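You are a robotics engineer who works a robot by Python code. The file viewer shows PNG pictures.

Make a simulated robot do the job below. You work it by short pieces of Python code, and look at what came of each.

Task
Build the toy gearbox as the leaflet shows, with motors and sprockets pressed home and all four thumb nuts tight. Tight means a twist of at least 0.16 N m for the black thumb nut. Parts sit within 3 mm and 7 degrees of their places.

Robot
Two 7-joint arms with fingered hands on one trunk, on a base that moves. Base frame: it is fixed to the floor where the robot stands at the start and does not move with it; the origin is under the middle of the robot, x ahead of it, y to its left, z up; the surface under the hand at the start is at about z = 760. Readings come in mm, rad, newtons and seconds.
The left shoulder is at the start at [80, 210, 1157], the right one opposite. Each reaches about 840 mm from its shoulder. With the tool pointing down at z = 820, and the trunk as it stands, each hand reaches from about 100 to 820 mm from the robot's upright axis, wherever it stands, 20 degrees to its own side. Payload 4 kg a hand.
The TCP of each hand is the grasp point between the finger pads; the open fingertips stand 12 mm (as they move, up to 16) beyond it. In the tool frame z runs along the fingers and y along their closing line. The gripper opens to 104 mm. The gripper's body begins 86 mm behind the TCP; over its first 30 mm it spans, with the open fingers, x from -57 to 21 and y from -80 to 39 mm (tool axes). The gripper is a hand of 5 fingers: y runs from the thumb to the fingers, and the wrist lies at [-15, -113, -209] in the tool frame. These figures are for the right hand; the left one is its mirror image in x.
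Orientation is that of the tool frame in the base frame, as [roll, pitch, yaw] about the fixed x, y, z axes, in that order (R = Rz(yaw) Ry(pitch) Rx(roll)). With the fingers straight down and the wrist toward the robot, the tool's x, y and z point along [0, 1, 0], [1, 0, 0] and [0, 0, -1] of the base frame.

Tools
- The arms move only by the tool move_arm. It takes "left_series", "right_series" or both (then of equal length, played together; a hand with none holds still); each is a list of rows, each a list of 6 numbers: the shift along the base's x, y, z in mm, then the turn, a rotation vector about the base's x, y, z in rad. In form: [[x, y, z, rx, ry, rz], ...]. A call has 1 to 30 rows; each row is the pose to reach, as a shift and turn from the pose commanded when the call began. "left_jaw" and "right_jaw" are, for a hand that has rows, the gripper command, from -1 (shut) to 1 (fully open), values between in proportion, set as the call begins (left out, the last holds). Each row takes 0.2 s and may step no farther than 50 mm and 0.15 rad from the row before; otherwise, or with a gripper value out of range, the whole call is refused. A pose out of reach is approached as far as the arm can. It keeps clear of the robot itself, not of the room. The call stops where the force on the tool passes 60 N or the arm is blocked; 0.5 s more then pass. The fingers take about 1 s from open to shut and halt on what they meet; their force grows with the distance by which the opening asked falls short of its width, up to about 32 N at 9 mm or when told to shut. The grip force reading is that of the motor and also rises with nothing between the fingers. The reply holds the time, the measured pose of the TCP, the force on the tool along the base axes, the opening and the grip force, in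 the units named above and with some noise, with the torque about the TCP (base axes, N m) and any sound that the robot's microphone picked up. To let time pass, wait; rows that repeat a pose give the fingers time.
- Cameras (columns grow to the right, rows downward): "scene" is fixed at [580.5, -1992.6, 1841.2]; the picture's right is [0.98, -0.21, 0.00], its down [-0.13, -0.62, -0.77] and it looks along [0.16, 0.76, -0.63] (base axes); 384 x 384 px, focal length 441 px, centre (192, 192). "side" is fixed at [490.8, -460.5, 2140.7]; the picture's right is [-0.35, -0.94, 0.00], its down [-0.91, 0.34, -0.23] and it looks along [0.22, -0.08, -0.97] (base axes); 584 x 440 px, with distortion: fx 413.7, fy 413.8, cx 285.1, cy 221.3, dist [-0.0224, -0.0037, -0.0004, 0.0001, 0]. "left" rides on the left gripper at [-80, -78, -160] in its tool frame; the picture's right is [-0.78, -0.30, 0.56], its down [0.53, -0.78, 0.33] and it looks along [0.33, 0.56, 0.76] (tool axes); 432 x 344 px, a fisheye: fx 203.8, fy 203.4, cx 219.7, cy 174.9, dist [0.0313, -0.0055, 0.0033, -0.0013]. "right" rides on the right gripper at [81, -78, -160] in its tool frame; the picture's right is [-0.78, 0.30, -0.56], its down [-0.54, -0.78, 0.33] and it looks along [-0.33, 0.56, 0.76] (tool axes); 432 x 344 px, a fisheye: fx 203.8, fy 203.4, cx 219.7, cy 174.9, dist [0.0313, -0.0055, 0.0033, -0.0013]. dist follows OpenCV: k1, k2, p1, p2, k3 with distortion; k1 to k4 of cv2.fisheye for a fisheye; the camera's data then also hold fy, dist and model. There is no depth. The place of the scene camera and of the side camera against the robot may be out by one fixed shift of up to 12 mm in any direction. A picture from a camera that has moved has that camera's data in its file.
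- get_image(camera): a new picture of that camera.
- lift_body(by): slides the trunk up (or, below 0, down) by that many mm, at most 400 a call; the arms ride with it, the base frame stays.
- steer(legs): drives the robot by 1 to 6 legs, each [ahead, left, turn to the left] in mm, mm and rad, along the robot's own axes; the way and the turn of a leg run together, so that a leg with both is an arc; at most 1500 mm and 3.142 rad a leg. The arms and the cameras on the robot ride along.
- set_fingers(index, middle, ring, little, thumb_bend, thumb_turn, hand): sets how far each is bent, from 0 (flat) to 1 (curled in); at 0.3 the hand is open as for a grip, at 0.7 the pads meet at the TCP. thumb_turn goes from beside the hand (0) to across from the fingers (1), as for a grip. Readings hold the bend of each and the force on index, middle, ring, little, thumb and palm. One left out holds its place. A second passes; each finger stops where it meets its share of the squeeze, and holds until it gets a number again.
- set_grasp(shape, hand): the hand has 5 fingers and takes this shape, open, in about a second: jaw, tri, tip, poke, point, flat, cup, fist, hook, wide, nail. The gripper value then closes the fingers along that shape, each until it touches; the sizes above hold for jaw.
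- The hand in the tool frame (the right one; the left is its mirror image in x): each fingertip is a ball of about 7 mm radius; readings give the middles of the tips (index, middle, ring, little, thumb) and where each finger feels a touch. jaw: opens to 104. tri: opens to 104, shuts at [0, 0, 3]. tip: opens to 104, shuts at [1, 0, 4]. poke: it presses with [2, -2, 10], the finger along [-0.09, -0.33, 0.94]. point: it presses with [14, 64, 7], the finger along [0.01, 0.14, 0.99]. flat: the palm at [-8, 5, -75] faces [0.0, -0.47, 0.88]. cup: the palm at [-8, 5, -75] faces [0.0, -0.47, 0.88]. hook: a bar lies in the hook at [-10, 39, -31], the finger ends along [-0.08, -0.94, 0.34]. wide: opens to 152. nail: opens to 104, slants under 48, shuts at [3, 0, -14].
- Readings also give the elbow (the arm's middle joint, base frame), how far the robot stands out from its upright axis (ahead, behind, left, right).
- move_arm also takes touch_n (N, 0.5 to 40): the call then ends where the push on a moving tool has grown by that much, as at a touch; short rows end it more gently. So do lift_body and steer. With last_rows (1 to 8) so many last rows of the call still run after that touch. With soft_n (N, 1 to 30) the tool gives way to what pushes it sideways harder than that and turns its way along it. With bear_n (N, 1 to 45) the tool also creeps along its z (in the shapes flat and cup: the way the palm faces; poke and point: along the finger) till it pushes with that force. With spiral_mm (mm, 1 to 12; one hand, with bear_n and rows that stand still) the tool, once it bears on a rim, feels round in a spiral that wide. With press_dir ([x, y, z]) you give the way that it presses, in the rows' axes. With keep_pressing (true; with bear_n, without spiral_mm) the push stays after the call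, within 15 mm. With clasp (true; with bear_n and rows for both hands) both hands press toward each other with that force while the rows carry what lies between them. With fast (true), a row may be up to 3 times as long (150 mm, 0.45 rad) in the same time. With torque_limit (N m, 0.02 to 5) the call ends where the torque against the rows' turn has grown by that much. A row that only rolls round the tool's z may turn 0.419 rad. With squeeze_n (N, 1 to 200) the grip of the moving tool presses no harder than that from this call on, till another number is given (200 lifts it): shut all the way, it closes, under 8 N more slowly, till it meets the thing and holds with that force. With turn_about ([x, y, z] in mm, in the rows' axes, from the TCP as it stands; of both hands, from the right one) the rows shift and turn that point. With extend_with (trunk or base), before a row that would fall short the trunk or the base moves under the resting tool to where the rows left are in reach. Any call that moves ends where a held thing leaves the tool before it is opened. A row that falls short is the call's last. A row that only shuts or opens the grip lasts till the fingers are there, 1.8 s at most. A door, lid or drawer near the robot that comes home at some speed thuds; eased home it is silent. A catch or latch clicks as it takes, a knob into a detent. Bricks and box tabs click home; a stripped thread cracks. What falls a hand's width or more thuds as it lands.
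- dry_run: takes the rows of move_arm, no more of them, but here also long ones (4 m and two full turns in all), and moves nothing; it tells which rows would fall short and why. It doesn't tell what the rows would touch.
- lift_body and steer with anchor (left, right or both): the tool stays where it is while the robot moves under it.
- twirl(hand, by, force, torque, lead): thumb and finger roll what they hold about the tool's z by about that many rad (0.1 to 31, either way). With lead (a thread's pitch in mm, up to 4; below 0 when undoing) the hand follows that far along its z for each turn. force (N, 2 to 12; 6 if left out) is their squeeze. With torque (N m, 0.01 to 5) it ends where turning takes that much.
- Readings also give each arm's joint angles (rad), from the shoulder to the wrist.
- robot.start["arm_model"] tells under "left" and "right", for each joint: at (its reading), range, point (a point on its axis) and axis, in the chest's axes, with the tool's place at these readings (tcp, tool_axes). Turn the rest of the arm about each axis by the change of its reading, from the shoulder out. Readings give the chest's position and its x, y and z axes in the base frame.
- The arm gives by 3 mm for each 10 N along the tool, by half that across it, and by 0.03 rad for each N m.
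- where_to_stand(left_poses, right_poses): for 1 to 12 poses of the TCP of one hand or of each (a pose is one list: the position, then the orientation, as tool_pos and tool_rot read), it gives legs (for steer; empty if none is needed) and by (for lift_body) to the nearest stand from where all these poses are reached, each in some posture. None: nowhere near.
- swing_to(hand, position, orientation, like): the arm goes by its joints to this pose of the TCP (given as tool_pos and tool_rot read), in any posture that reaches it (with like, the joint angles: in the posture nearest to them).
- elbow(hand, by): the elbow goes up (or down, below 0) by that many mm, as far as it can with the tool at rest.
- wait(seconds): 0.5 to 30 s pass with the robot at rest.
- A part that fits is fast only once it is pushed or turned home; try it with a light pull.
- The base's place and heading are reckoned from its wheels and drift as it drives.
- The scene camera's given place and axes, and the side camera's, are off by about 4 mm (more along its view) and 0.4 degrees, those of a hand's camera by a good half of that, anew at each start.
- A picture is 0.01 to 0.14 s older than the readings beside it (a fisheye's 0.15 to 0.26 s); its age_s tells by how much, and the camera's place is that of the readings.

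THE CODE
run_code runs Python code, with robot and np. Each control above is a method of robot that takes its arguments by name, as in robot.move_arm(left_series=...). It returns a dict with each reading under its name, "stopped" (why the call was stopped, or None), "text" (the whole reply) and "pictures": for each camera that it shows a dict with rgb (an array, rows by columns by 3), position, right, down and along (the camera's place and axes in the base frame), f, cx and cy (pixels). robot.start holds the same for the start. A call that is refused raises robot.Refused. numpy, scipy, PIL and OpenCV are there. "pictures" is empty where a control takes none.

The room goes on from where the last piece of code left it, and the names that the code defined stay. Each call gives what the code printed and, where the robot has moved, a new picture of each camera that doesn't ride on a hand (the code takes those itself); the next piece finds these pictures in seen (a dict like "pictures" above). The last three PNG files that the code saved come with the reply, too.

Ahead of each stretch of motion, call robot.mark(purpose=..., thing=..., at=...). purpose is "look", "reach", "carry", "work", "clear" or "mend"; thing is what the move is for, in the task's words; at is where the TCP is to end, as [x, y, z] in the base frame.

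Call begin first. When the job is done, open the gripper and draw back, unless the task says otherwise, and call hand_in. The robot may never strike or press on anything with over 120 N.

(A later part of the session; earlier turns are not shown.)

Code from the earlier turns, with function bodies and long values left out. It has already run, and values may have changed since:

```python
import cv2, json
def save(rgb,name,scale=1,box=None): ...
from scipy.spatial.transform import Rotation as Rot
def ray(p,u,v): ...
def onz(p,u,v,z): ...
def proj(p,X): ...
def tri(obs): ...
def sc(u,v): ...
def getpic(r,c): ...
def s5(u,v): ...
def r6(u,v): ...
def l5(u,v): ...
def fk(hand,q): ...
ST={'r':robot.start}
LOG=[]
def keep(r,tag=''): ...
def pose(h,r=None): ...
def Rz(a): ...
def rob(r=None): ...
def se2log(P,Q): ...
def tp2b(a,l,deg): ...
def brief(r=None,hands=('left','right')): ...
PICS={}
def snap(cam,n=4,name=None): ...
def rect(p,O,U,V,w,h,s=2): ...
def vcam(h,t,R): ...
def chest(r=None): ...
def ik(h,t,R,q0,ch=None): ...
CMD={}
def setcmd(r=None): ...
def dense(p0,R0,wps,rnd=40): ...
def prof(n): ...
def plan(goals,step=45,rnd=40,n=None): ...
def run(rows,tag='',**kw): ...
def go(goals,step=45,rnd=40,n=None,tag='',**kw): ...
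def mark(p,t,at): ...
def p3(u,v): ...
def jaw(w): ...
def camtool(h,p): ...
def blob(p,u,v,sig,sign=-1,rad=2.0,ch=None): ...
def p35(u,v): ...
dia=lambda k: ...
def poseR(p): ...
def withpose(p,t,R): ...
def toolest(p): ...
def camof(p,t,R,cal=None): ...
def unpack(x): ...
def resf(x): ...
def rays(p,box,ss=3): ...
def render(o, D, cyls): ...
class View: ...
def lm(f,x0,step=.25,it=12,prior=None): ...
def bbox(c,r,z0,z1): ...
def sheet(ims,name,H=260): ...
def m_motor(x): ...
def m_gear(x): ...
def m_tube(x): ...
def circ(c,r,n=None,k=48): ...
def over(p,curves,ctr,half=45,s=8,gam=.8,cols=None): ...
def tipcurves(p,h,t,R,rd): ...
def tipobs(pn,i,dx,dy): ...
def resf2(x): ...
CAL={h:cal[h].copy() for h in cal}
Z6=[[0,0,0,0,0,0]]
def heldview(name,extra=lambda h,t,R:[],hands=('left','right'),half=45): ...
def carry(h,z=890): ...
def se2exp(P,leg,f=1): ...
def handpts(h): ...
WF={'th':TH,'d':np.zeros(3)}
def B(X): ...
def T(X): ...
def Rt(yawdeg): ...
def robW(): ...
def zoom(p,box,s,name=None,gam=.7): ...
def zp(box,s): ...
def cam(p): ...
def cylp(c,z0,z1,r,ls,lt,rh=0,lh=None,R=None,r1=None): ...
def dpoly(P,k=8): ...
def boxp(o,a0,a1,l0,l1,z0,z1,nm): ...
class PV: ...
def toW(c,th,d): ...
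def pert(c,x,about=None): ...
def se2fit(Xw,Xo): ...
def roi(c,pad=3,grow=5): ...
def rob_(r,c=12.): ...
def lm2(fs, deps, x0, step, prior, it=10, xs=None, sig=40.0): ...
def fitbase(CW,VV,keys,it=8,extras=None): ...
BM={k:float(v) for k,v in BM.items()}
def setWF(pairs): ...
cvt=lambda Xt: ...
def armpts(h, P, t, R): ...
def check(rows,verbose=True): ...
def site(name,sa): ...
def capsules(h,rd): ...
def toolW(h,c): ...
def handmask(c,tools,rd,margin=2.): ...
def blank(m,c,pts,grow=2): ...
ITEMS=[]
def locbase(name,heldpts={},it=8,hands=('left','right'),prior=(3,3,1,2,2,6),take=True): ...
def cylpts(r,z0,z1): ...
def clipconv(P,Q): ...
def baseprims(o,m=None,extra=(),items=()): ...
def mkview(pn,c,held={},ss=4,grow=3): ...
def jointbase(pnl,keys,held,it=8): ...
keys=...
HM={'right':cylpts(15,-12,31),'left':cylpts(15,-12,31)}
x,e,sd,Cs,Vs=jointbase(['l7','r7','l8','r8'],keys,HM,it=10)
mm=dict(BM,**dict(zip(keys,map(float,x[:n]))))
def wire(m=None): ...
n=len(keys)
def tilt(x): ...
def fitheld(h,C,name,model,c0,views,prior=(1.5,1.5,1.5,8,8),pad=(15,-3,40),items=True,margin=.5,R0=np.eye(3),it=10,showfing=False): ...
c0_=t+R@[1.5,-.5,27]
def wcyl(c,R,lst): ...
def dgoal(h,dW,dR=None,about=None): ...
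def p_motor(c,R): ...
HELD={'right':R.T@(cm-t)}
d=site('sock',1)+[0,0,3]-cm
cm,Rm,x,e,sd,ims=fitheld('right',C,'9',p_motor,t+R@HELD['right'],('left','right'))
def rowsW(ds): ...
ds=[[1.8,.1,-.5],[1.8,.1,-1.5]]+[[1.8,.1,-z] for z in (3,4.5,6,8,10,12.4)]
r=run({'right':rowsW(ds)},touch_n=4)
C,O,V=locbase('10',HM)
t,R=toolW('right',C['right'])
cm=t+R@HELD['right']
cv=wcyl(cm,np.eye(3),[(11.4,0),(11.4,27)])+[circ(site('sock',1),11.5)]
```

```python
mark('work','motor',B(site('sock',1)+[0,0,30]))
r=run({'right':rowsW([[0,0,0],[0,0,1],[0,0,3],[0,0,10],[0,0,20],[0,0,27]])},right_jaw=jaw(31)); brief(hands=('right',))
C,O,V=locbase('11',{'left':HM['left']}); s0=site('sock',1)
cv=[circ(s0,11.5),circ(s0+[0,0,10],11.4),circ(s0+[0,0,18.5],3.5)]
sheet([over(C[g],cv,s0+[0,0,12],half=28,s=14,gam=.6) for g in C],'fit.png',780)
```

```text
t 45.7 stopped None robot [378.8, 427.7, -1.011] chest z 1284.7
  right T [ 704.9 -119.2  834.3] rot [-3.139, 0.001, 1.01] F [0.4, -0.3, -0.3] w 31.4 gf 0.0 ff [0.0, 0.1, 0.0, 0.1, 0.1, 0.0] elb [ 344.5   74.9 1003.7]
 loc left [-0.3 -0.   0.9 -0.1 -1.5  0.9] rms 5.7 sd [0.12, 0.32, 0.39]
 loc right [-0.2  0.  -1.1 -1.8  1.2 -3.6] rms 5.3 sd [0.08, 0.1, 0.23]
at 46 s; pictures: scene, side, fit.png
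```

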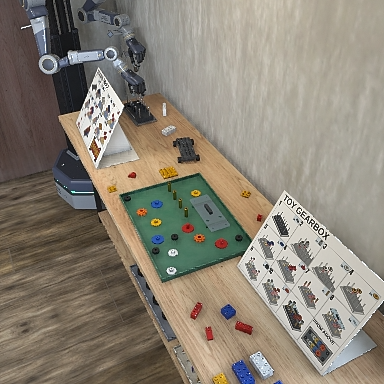

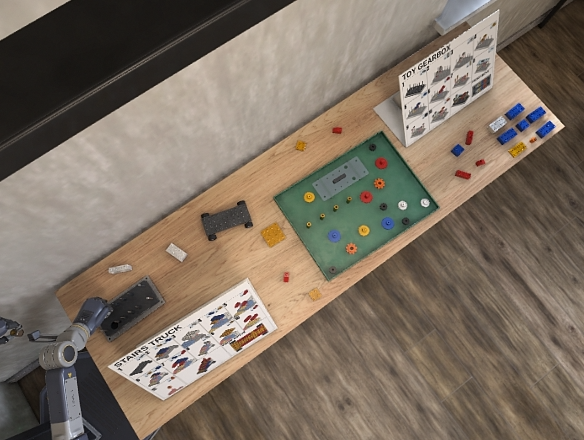

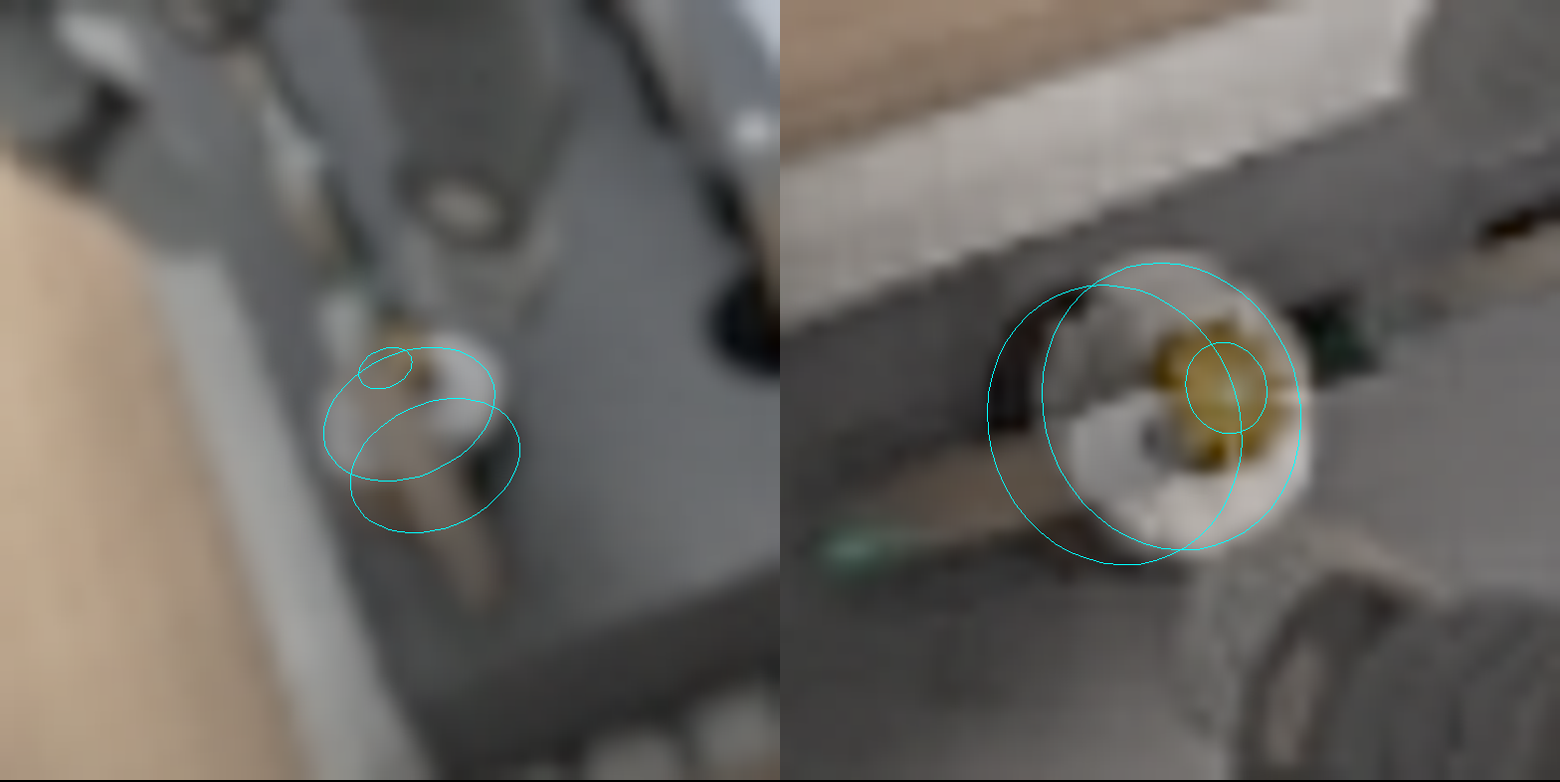

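```python
t,R=toolW('right',C['right']); d=s0-(t+R@[.5,-.7,0]); print(t,d)
d[2]=0
r=run({'right':rowsW([d*.5,d,d,d+[0,0,-3],d+[0,0,-7],d+[0,0,-11],d+[0,0,-14],d+[0,0,-17],d+[0,0,-20],d+[0,0,-23]])},right_jaw=-1,touch_n=3); brief(hands=('right',)); print(r['right_fingertips'],r['right_touch'])
print([l for l in r['text'].split('\n') if not l.startswith(('left','right_'))])
def look(name,ctr,cv=(),half=28,s=14,held={},loc=True):
    global C,O,V
    if loc: C,O,V=locbase(name,held)
    else:
        O={h:cam(snap(h,4,h[0]+name)) for h in('left','right')}; C={h:toW(O[h],WF['th'],WF['d']) for h in O}
    sheet([over(C[g],cv,ctr,half=half,s=s,gam=.6) for g in C],'fit.png',780)
look('12',s0+[0,0,15],cv)
```

```text
[ 704.1 -119.1  832.7] [  0.9   1.3 -44.1]
t 49.5 stopped stopped in row 10 (right hand): the force on the tool changed by as much as was asked; the commanded pose now lies on the row's line, as far along as the tool got robot [378.8, 427.7, -1.011] chest z 1284.7
  right T [ 704.7 -117.8  818. ] rot [-3.139, 0.001, 1.01] F [1.2, 0.5, 0.5] w 0.1 gf 16.1 ff [0.0, 0.0, 0.0, 0.0, 0.0, 0.1] elb [ 343.5   78.5 1005.4]
Traceback (most recent call last):
  File "code34", line 4, in <module>
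    r=run({'right':rowsW([d*.5,d,d,d+[0,0,-3],d+[0,0,-7],d+[0,0,-11],d+[0,0,-14],d+[0,0,-17],d+[0,0,-20],d+[0,0,-23]])},right_jaw=-1,touch_n=3); brief(hands=('right',)); print(r['right_fingertips'],r['right_touch'])
                                                                                                                                                                                                      ~^^^^^^^^^^^^^^^
KeyError: 'right_touch'
at 50 s; pictures: scene, side
```

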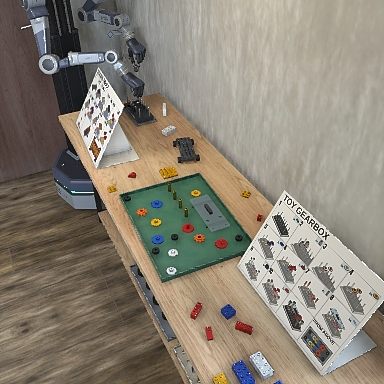

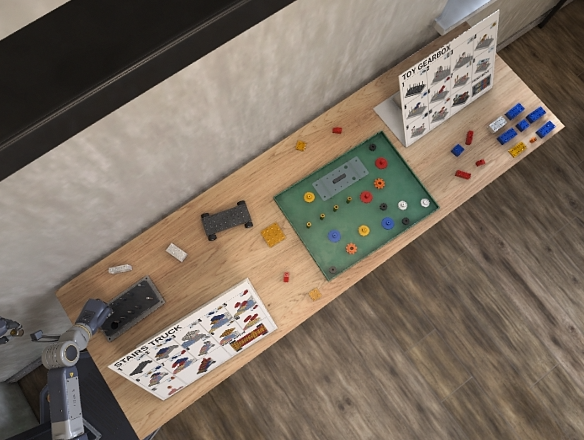

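```python
print(r['right_fingertips'])
def look(name,ctr,cv=(),half=28,s=14,held={},loc=True):
    global C,O,V
    if loc: C,O,V=locbase(name,held)
    else:
        O={h:cam(snap(h,4,h[0]+name)) for h in('left','right')}; C={h:toW(O[h],WF['th'],WF['d']) for h in O}
    sheet([over(C[g],cv,ctr,half=half,s=s,gam=.6) for g in C],'fit.png',780)
look('12',s0+[0,0,15],cv); print(toolW('right',C['right'])[0])
```

```text
[[2.0, 3.1, 4.3], [-9.5, -1.8, -58.9], [-25.9, -3.9, -63.5], [-37.4, -5.3, -69.8], [-1.2, -4.8, 2.0]]
 loc left [-0.3 -1.1  0.3  0.  -1.8  3.7] rms 5.5 sd [0.13, 0.29, 0.33]
 loc right [ 0.5 -0.  -1.  -0.1 -1.9 -2. ] rms 4.6 sd [0.09, 0.1, 0.2]
[ 704.8 -117.7  817.5]
at 50 s; pictures: fit.png
```

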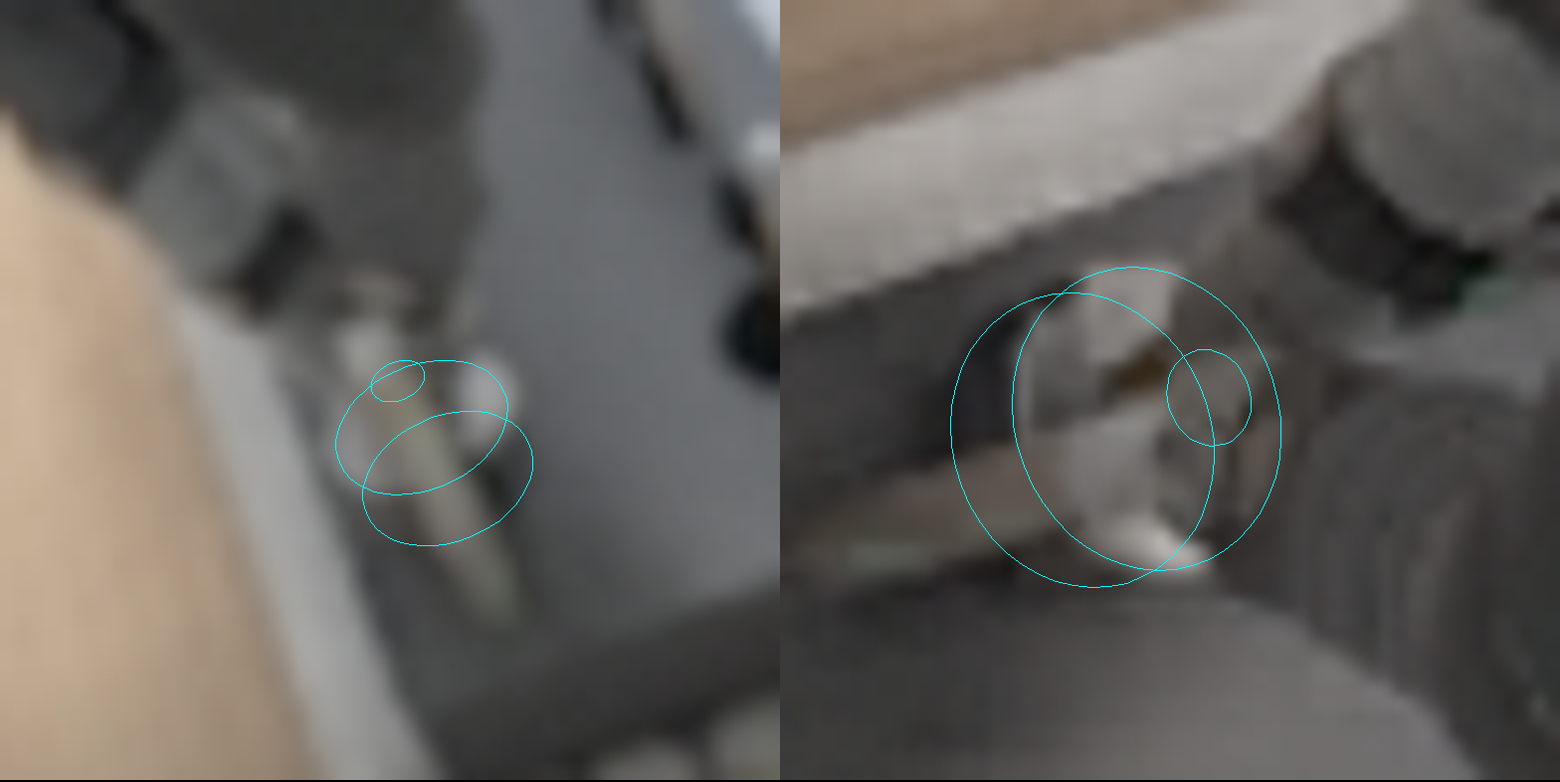

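```python
def extra(r): print([l for l in r['text'].split('\n') if not l.startswith(('left','right_','right joints','trunk','robot x','stands','chest','time'))])
r=run({'right':Z6*8},bear_n=20); brief(hands=('right',)); print(r['right_fingertips'],r.get('right_touch')); extra(r)
look('13',s0+[0,0,15],cv); print(toolW('right',C['right'])[0])
```

```text
t 51.4 stopped None robot [378.7, 427.7, -1.011] chest z 1286.1
  right T [ 704.9 -117.6  818.7] rot [3.129, 0.001, 1.01] F [-2.3, -1.0, 20.8] w 0.1 gf 16.3 ff [0.0, 0.0, 0.0, 0.1, 0.0, 0.0] elb [ 342.3   79.1 1003.1]
[[2.7, 2.0, 3.3], [-9.5, -1.8, -58.9], [-25.9, -3.9, -63.5], [-37.4, -5.3, -69.8], [-1.6, -6.1, 3.0]] None
[]
 loc left [-0.1 -0.7 -0.3 -1.3 -2.6  0.9] rms 5.4 sd [0.12, 0.32, 0.35]
 loc right [ 0.5 -0.1 -1.   0.3 -0.6 -1.5] rms 4.7 sd [0.09, 0.09, 0.23]
[ 705.7 -118.3  817. ]
at 51 s; pictures: scene, side, fit.png
```

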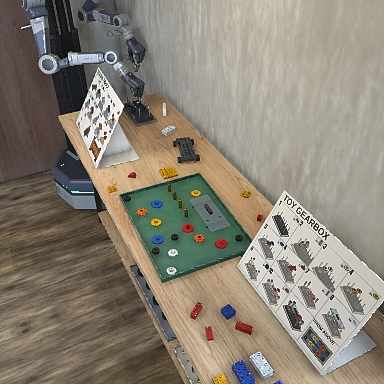

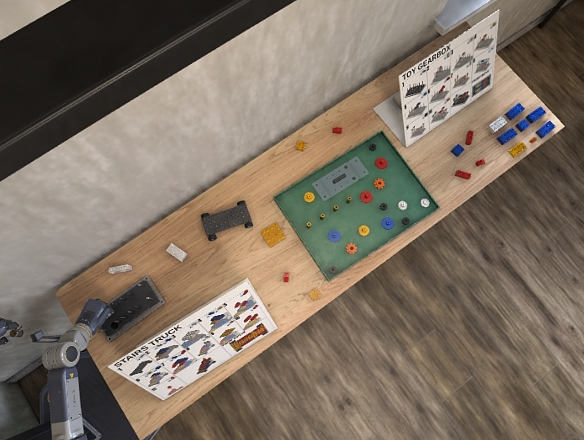

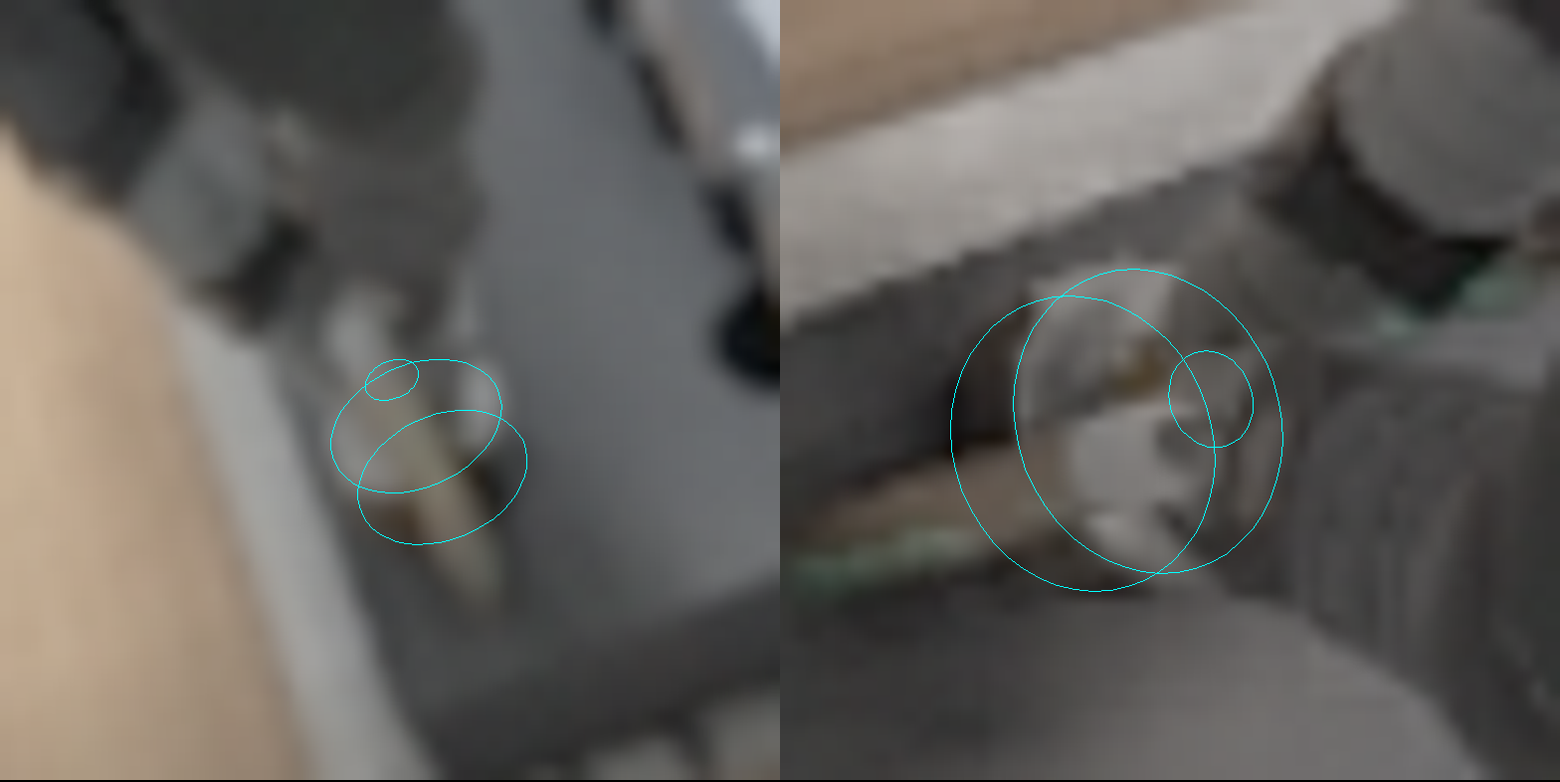

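```python
print(r['text'])
F=np.array(r['right_force']); M=np.array(r['right_wrist_torque'])*1000; t,R=pose('right')
print('contact line offset (world)',np.cross(F,M)/(F@F)@Rz(WF['th']),'tool',R.T@(np.cross(F,M)/(F@F)))
for tag,q in LOG[-4:]: print(q['time'],q['right_force'],q['right_wrist_torque'])
```

```text
time: 51.4
left_tool_pos: [694.6, 300.3, 891.3]
left_tool_rot: [3.138, 0.002, 0.56]
left_force: [0.7, 0.3, -0.2]
left_mean force: [0.07, 0.09, -0.41]
left_wrist_torque: [-0.01, 0.02, -0.02]
left_gripper_width: 16.8
left_grip_force: 16.1
left_shape: tip
left_bend: [0.63, 1.0, 1.0, 1.0, 0.62, 1.0]
left_finger forces: [15.5, 0.0, 0.1, 0.0, 15.6, 0.1]
left_fingertips: [[-1.7, 14.8, 3.2], [8.3, -2.7, -59.1], [24.5, -3.5, -64.3], [36.5, -6.3, -70.2], [-1.2, -17.3, 2.2]]
left_touch: [[-3.1, 10.8, 4.5], -, -, -, [-1.9, -11.7, 3.0]]
left_joint angles: [0.075, -0.733, 0.0, 2.316, 0.058, -0.937, -0.094]
left_elbow: [470.9, 646.8, 1079.9]
right_tool_pos: [673.2, 64.3, 818.7]
right_tool_rot: [3.129, 0.001, 1.01]
right_force: [-2.3, -1.0, 20.8]
right_mean force: [-2.03, -0.48, 16.72]
right_wrist_torque: [0.03, 0.06, -0.04]
right_gripper_width: 0.1
right_grip_force: 16.3
right_shape: tip
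right_bend: [0.71, 1.0, 1.0, 1.0, 0.7, 1.0]
right_finger forces: [0.0, 0.0, 0.0, 0.1, 0.0, 0.0]
right_fingertips: [[2.7, 2.0, 3.3], [-9.5, -1.8, -58.9], [-25.9, -3.9, -63.5], [-37.4, -5.3, -69.8], [-1.6, -6.1, 3.0]]
right_joint angles: [0.096, 0.37, -0.972, 1.368, 0.016, -0.984, 0.485]
right_elbow: [270.7, 154.8, 1003.1]
right joints allow a turn about the tool's z of: [2.094, -2.094]
trunk travel left (down, up): [-661.0, 179.0]
robot x, y, heading: [378.7, 427.7, -1.011]
stands out: [517.0, 270.0, 279.0, 306.0]
chest position: [377.5, 430.4, 1286.1]
chest axes: [[0.5319, -0.8468, 0.0009], [0.8468, 0.5319, 0.0002], [-0.0007, 0.0006, 1.0]]
contact line offset (world) [-2.3  1.9 -0.2] tool [-0.4 -3.   0.2]
43.2 [-0.1, -1.2, 1.6] [-0.02, 0.02, -0.02]
45.7 [0.4, -0.3, -0.3] [-0.02, -0.02, 0.03]
49.5 [1.2, 0.5, 0.5] [0.02, -0.02, 0.0]
51.4 [-2.3, -1.0, 20.8] [0.03, 0.06, -0.04]
at 51 s; pictures: none, as the robot has not moved
```

```python
for tag,q in LOG[-5:]:
    print(q['time'],[k for k in q if not k.startswith(('left','right'))]); extra(q)
def p_seated(c,h,r=11.8): return cylp(c,0,h,r,'mside','mtop')+cylp(c,h,h+6,5.7,'pside','pside')+cylp(c,h+6,h+8.5,5.7,'ptop','ptop',r1=3.5)
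ims=[]
for nm in('11','12','13'):
    C,O,V=locbase(nm,{},take=False); c=C['right']
    ims.append(255*(rect(c,s0+[16,16,10],[0,-1,0],[-1,0,0],32,32,16)/255)**.6)
    for a in (ims[-1],): cv2.circle(a,(256,256),int(11.8*16),(0,255,255),1)
sheet(ims,'fit.png',512)
```

```text
41.3 ['stopped', 'text', 'time', 'trunk travel left (down, up)', 'robot x, y, heading', 'stands out', 'chest position', 'chest axes']
[]
43.2 ['stopped', 'text', 'time', 'trunk travel left (down, up)', 'robot x, y, heading', 'stands out', 'chest position', 'chest axes']
[]
45.7 ['stopped', 'text', 'time', 'trunk travel left (down, up)', 'robot x, y, heading', 'stands out', 'chest position', 'chest axes']
[]
49.5 ['stopped', 'text', 'time', 'trunk travel left (down, up)', 'robot x, y, heading', 'stands out', 'chest position', 'chest axes', 'heard', 'stopped in row 10 (right hand)']
['heard: snap', "stopped in row 10 (right hand): the force on the tool changed by as much as was asked; the commanded pose now lies on the row's line, as far along as the tool got"]
51.4 ['stopped', 'text', 'time', 'trunk travel left (down, up)', 'robot x, y, heading', 'stands out', 'chest position', 'chest axes']
[]
 loc left [-0.3 -0.   0.9 -0.1 -1.5  0.9] rms 5.7 sd [0.12, 0.32, 0.39]
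 loc right [-0.2  0.  -1.1 -1.8  1.2 -3.6] rms 5.3 sd [0.08, 0.1, 0.23]
 loc left [-0.3 -1.1  0.3  0.  -1.8  3.7] rms 5.5 sd [0.13, 0.29, 0.33]
 loc right [ 0.5 -0.  -1.  -0.1 -1.9 -2. ] rms 4.6 sd [0.09, 0.1, 0.2]
 loc left [-0.1 -0.7 -0.3 -1.3 -2.6  0.9] rms 5.4 sd [0.12, 0.32, 0.35]
 loc right [ 0.5 -0.1 -1.   0.3 -0.6 -1.5] rms 4.7 sd [0.09, 0.09, 0.23]
at 51 s; pictures: fit.png
```

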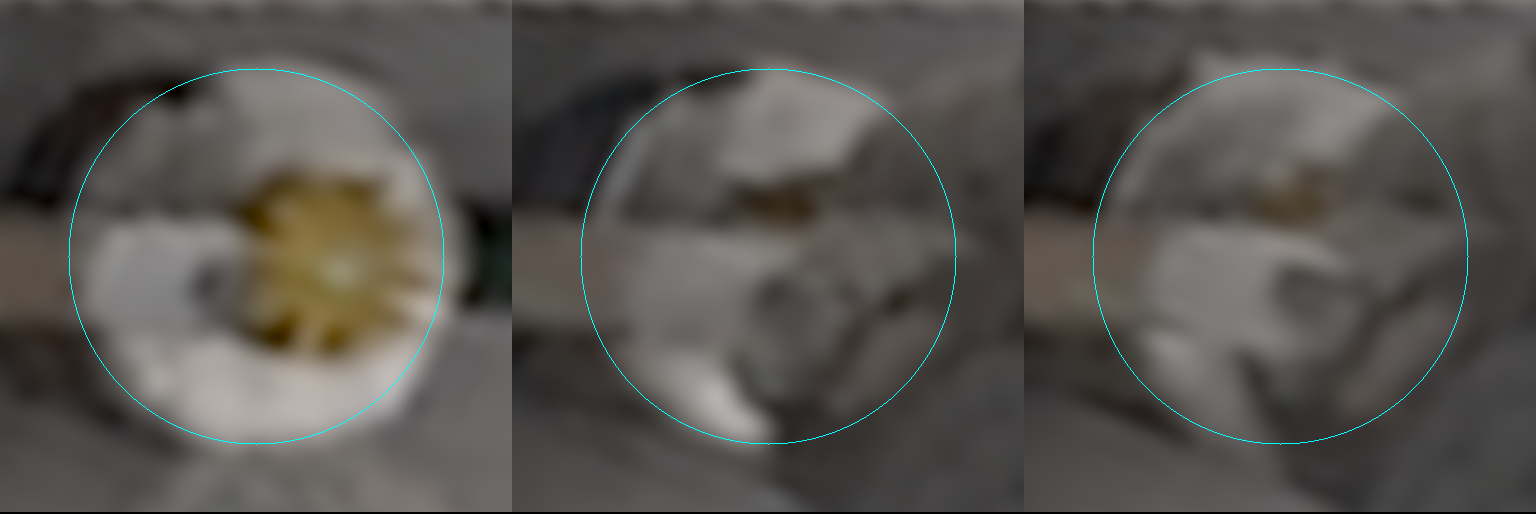

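```python
_brief=brief
def brief(r=None,hands=('left','right')):
    r=r or ST['r']; print('t',r.get('time'),'stopped',(r['stopped'] or '')[:70],'| HEARD' if r.get('heard') else '',r.get('heard',''))
    for h in hands:
        print(' ',h,'T',T(r[h+'_tool_pos']),'rot',r[h+'_tool_rot'],'F',r[h+'_force'],'M',r[h+'_wrist_torque'],'w',r[h+'_gripper_width'],'ff',r[h+'_finger forces'],'elb',T(r[h+'_elbow']))
def seated_motor(sa):
    s_=site('sock',sa); return (s_[:2],p_seated(s_,10.5))
ITEMS.append(seated_motor(1))
def pad(rows,before=0,after=0): return np.r_[np.zeros((before,6)),rows,np.repeat(rows[-1:],after,0)]
def stagger(first,second,lag):
    (h1,a),(h2,b)=list(first.items())[0],list(second.items())[0]; b=pad(b,lag); n=max(len(a),len(b))
    return {h1:pad(a,0,n-len(a)),h2:pad(b,0,n-len(b))}
CMD['right']=pose('right')
ra=plan({'right':[(B([705,-112,880]),Rt(-48)),(B([590,-10,895]),Rt(-58)),carry('right')]},45,50)
rb=plan({'left':[(B([720,-30,890]),Rt(-108)),(B(site('sock',-1)+[0,0,90]),Rt(-132))]},45,60)
for lag in (3,5,7): rows=stagger(ra,rb,lag); print(lag,len(rows['left'])); check(rows)
```

```text
3 14
left leaf/wall/table [ 97.4  25.1 170.9] ik 0.0 elbow [753.6 242.  991.7]
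right leaf/wall/table [ 42.2 126.8 172.3] ik 0.0 elbow [ 318.6  388.2 1068.5]
arm-arm 17
5 16
left leaf/wall/table [ 97.4  25.1 170.9] ik 0.0 elbow [753.6 242.  991.7]
right leaf/wall/table [ 42.2 126.8 172.3] ik 0.0 elbow [ 318.6  388.2 1068.5]
arm-arm 42
7 18
left leaf/wall/table [ 97.4  25.1 170.9] ik 0.0 elbow [753.6 242.  991.7]
right leaf/wall/table [ 42.2 126.8 172.3] ik 0.0 elbow [ 318.6  388.2 1068.5]
arm-arm 47
at 51 s; pictures: none, as the robot has not moved
```

```python
mark('carry','motor',B(site('sock',-1)+[0,0,20]))
r=run(stagger(ra,rb,5)); brief()
HM={'left':cylpts(15,-12,31)}
C,O,V=locbase('14',HM); t,R=toolW('left',C['left']); s0=site('sock',-1)
cm,Rm,x,e,sd,ims=fitheld('left',C,'14',p_motor,t+R@[-2.5,-1,27],('left','right')); print(cm-s0,x,e,sd,'in tool',R.T@(cm-t)); HELD['left']=R.T@(cm-t)
cv=wcyl(cm,Rm,[(11.4,0),(11.4,27),(3.5,35.5)])+[circ(s0,11.5)]
sheet([over(C[g],cv,cm+[0,0,12],half=28,s=14,gam=.6) for g in C]+[over(C['right'],[circ(site('sock',1)+[0,0,10],11.8)],s0,half=45,s=8,gam=.6)],'fit.png',780)
```

```text
t 55.7 stopped   
  left T [ 655.9 -115.7  878.4] rot [3.14, 0.004, -0.455] F [-0.2, -0.1, 0.4] M [-0.01, -0.03, 0.03] w 16.8 ff [15.6, 0.1, 0.0, 0.0, 15.5, 0.0] elb [752.2 243.7 988.3]
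  right T [404.8 -12.1 879. ] rot [-3.132, 0.0, 0.563] F [0.6, 0.3, -0.5] M [-0.01, 0.01, -0.03] w 0.1 ff [0.1, 0.0, 0.0, 0.1, 0.0, 0.1] elb [ 328.1  387.8 1072. ]
 loc left [-0.2 -1.1 -0.4  0.1  0.5 -3. ] rms 5.1 sd [0.09, 0.12, 0.26]
 loc right [ 0.8  0.6 -0.8 -1.1  0.4 -0.6] rms 6.4 sd [0.13, 0.13, 0.16]
[-1.1  4.2 64.3] [-0.3  0.9  1.8 10.2  4.6] [4.61009407043457, 6.980456829071045] [0.4 0.4 0.3 1.7 1.9] in tool [-3.3 -1.5 25.2]
at 56 s; pictures: scene, side, fit.png
```

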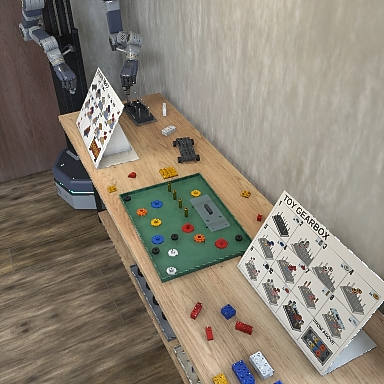

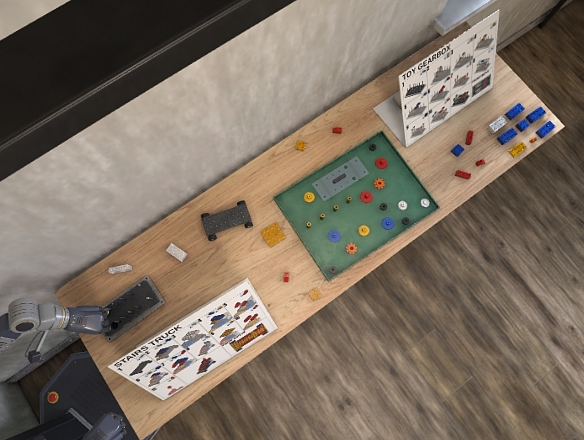

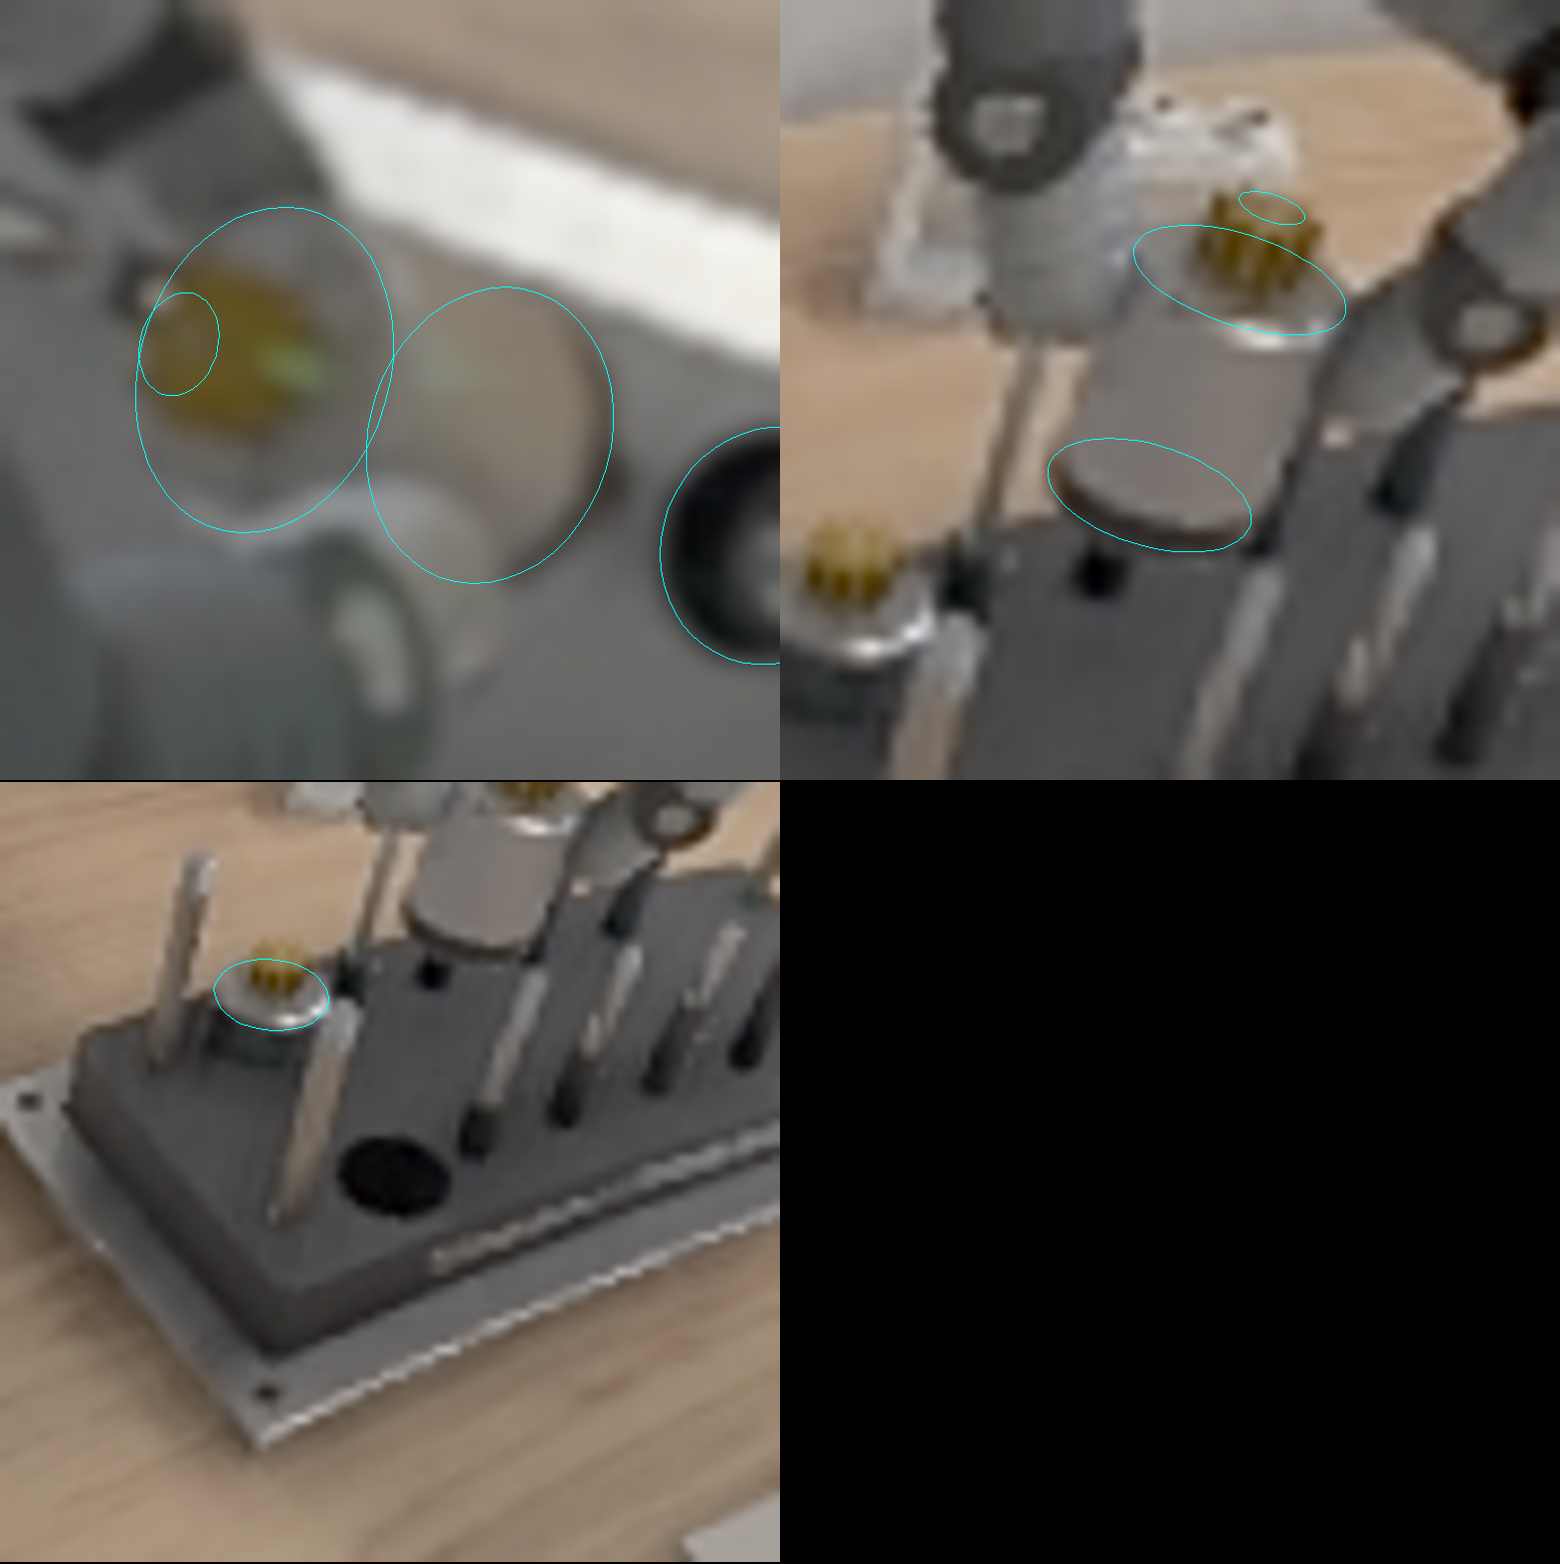

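```python
def resync(h):
    t,R=pose(h); p=PICS.get('_'); CMD[h]=(t,R)
CMD['right']=pose('right')
dR=Rot.from_rotvec(-0.7*Rot.from_matrix(Rm).as_rotvec()).as_matrix(); d=s0+[0,0,3]-cm
g1=dgoal('left',d*[1,1,.25],dR,HELD['left']); g2=dgoal('left',d,dR,HELD['left'])
r=go({'left':[g1,g2]},step=18,rnd=10); brief(hands=('left',))
C,O,V=locbase('15',HM); t,R=toolW('left',C['left']); c1=t+R@HELD['left']; print('by hand',c1-s0)
cm,Rm2,x,e,sd,ims=fitheld('left',C,'15',p_motor,c1,('left','right'),prior=(.8,.8,.5,4,4),R0=dR@Rm); print(cm-s0,x,e,sd)
cv=wcyl(c1,dR@Rm,[(11.4,0),(11.4,26.5)])+[circ(s0,11.5)]
sheet([over(C[g],cv,cm+[0,0,12],half=28,s=14,gam=.6,cols=[(0,255,255)]*2+[(255,0,0)]) for g in C],'fit.png',780)
```

```text
t 57.5 stopped   
  left T [ 656.9 -120.1  817. ] rot [3.11, -0.067, -0.456] F [0.3, 0.5, -0.6] M [-0.02, -0.03, -0.02] w 16.8 ff [15.5, 0.0, 0.0, 0.0, 15.5, 0.1] elb [750.6 263.8 985.1]
 loc left [-0.4  1.1  0.7  1.9 -4.9  0.3] rms 4.7 sd [0.13, 0.12, 0.25]
 loc right [ 0.6  0.7 -0.2 -0.3  0.5  1.1] rms 5.6 sd [0.17, 0.18, 0.22]
by hand [ 0.3 -0.5  3.4]
[-0.3 -1.5  4.1] [-0.6 -1.   0.7 -2.4  1.2] [5.946450233459473, 6.730113983154297] [0.4 0.4 0.4 1.9 1.9]
at 58 s; pictures: scene, side, fit.png
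```

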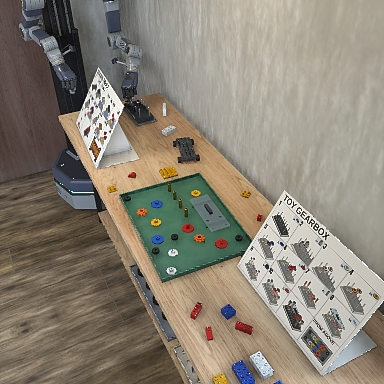

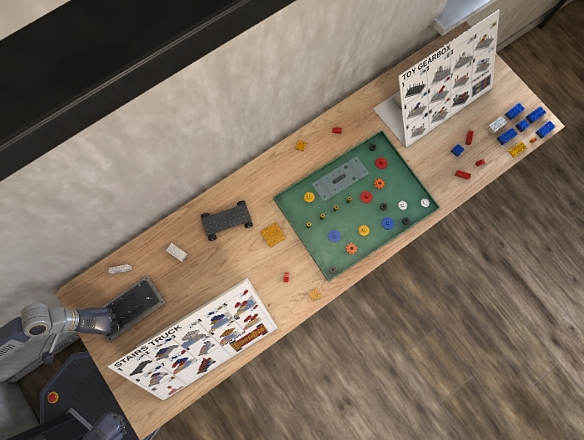

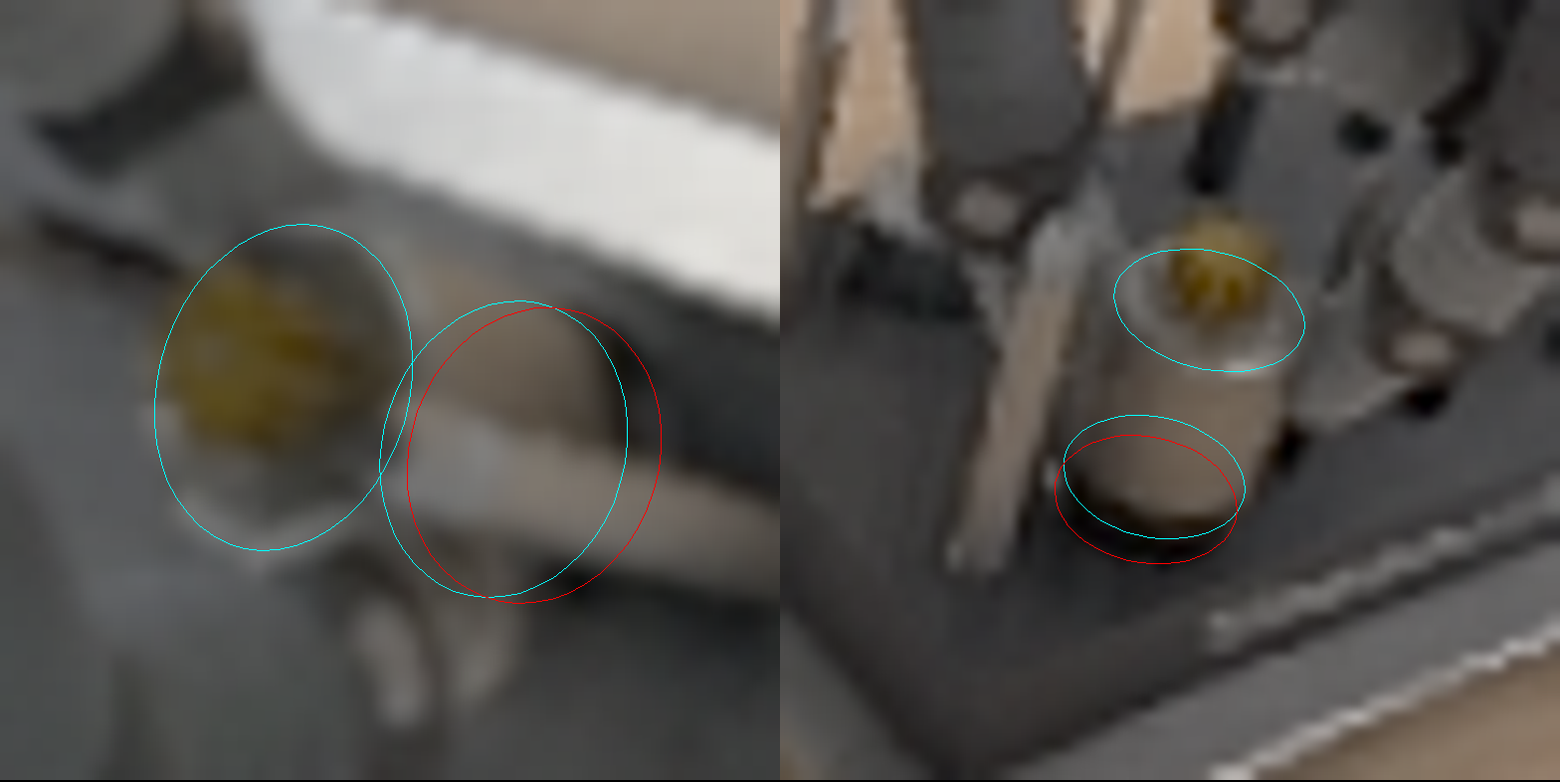

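```python
ds=[[0,.9,-z] for z in (1,2.5,4,6,8,10.5)]
r=run({'left':rowsW(ds)},touch_n=4); brief(hands=('left',))
look('16',s0+[0,0,12],[circ(s0,11.5),circ(s0+[0,0,19.5],11.5)],held=HM); t,R=toolW('left',C['left']); print(t+R@HELD['left']-s0)
```

```text
t 58.9 stopped stopped in row 4 (left hand): the force on the tool changed by as much  
  left T [ 655.6 -118.8  816.8] rot [3.11, -0.065, -0.456] F [0.0, 0.2, -0.9] M [-0.06, 0.01, 0.01] w 17.0 ff [16.0, 0.1, 0.1, 0.0, 15.8, 0.1] elb [749.6 266.8 987.2]
 loc left [ 0.3  0.7 -0.8  0.2 -3.3  1.3] rms 4.7 sd [0.12, 0.12, 0.22]
 loc right [ 0.7  0.7 -0.4  0.1  0.2 -1. ] rms 5.7 sd [0.19, 0.18, 0.29]
[0.7 0.7 1.4]
at 59 s; pictures: scene, side, fit.png
```

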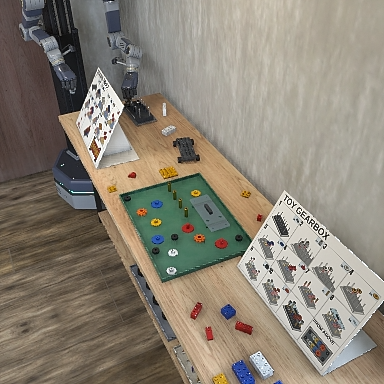

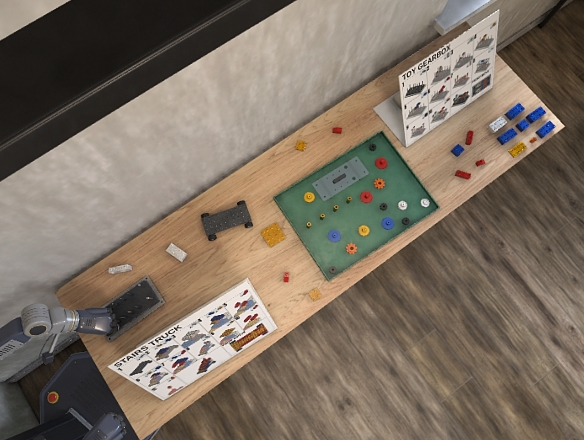

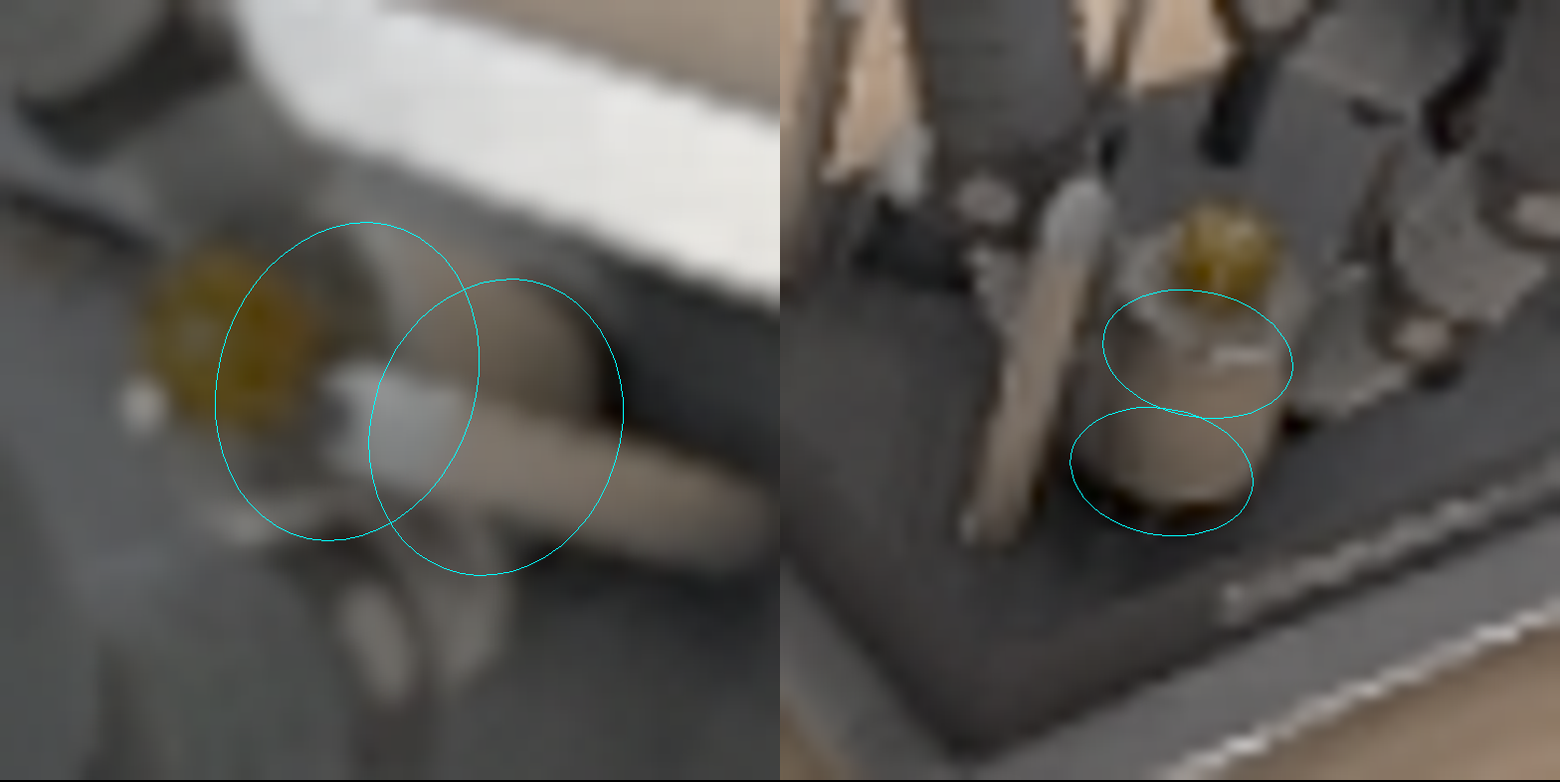

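```python
r=run({'left':Z6*3},bear_n=4,spiral_mm=2.5,press_dir=[0,0,-1]); brief(hands=('left',)); extra(r)
look('17',s0+[0,0,12],[circ(s0,11.5),circ(s0+[0,0,19.5],11.5)],held=HM); t,R=toolW('left',C['left']); print(t+R@HELD['left']-s0)
```

```text
t 76.9 stopped   
  left T [ 656.8 -120.7  807.7] rot [3.108, -0.068, -0.454] F [-0.4, -0.1, 4.3] M [-0.05, 0.01, -0.01] w 16.9 ff [15.3, 4.0, 0.0, 0.0, 15.1, 0.0] elb [750.4 269.4 986.9]
['the left tool went since the first touch: [2.0, -1.4, 0.1]']
 loc left [ 0.   0.7  0.6 -1.5 -2.2  0.2] rms 4.7 sd [0.12, 0.1, 0.18]
 loc right [ 0.8  0.6 -0.4 -0.   0.8 -1.4] rms 5.3 sd [0.2, 0.22, 0.31]
[ 1.7 -1.6 -6.1]
at 77 s; pictures: scene, side, fit.png
```

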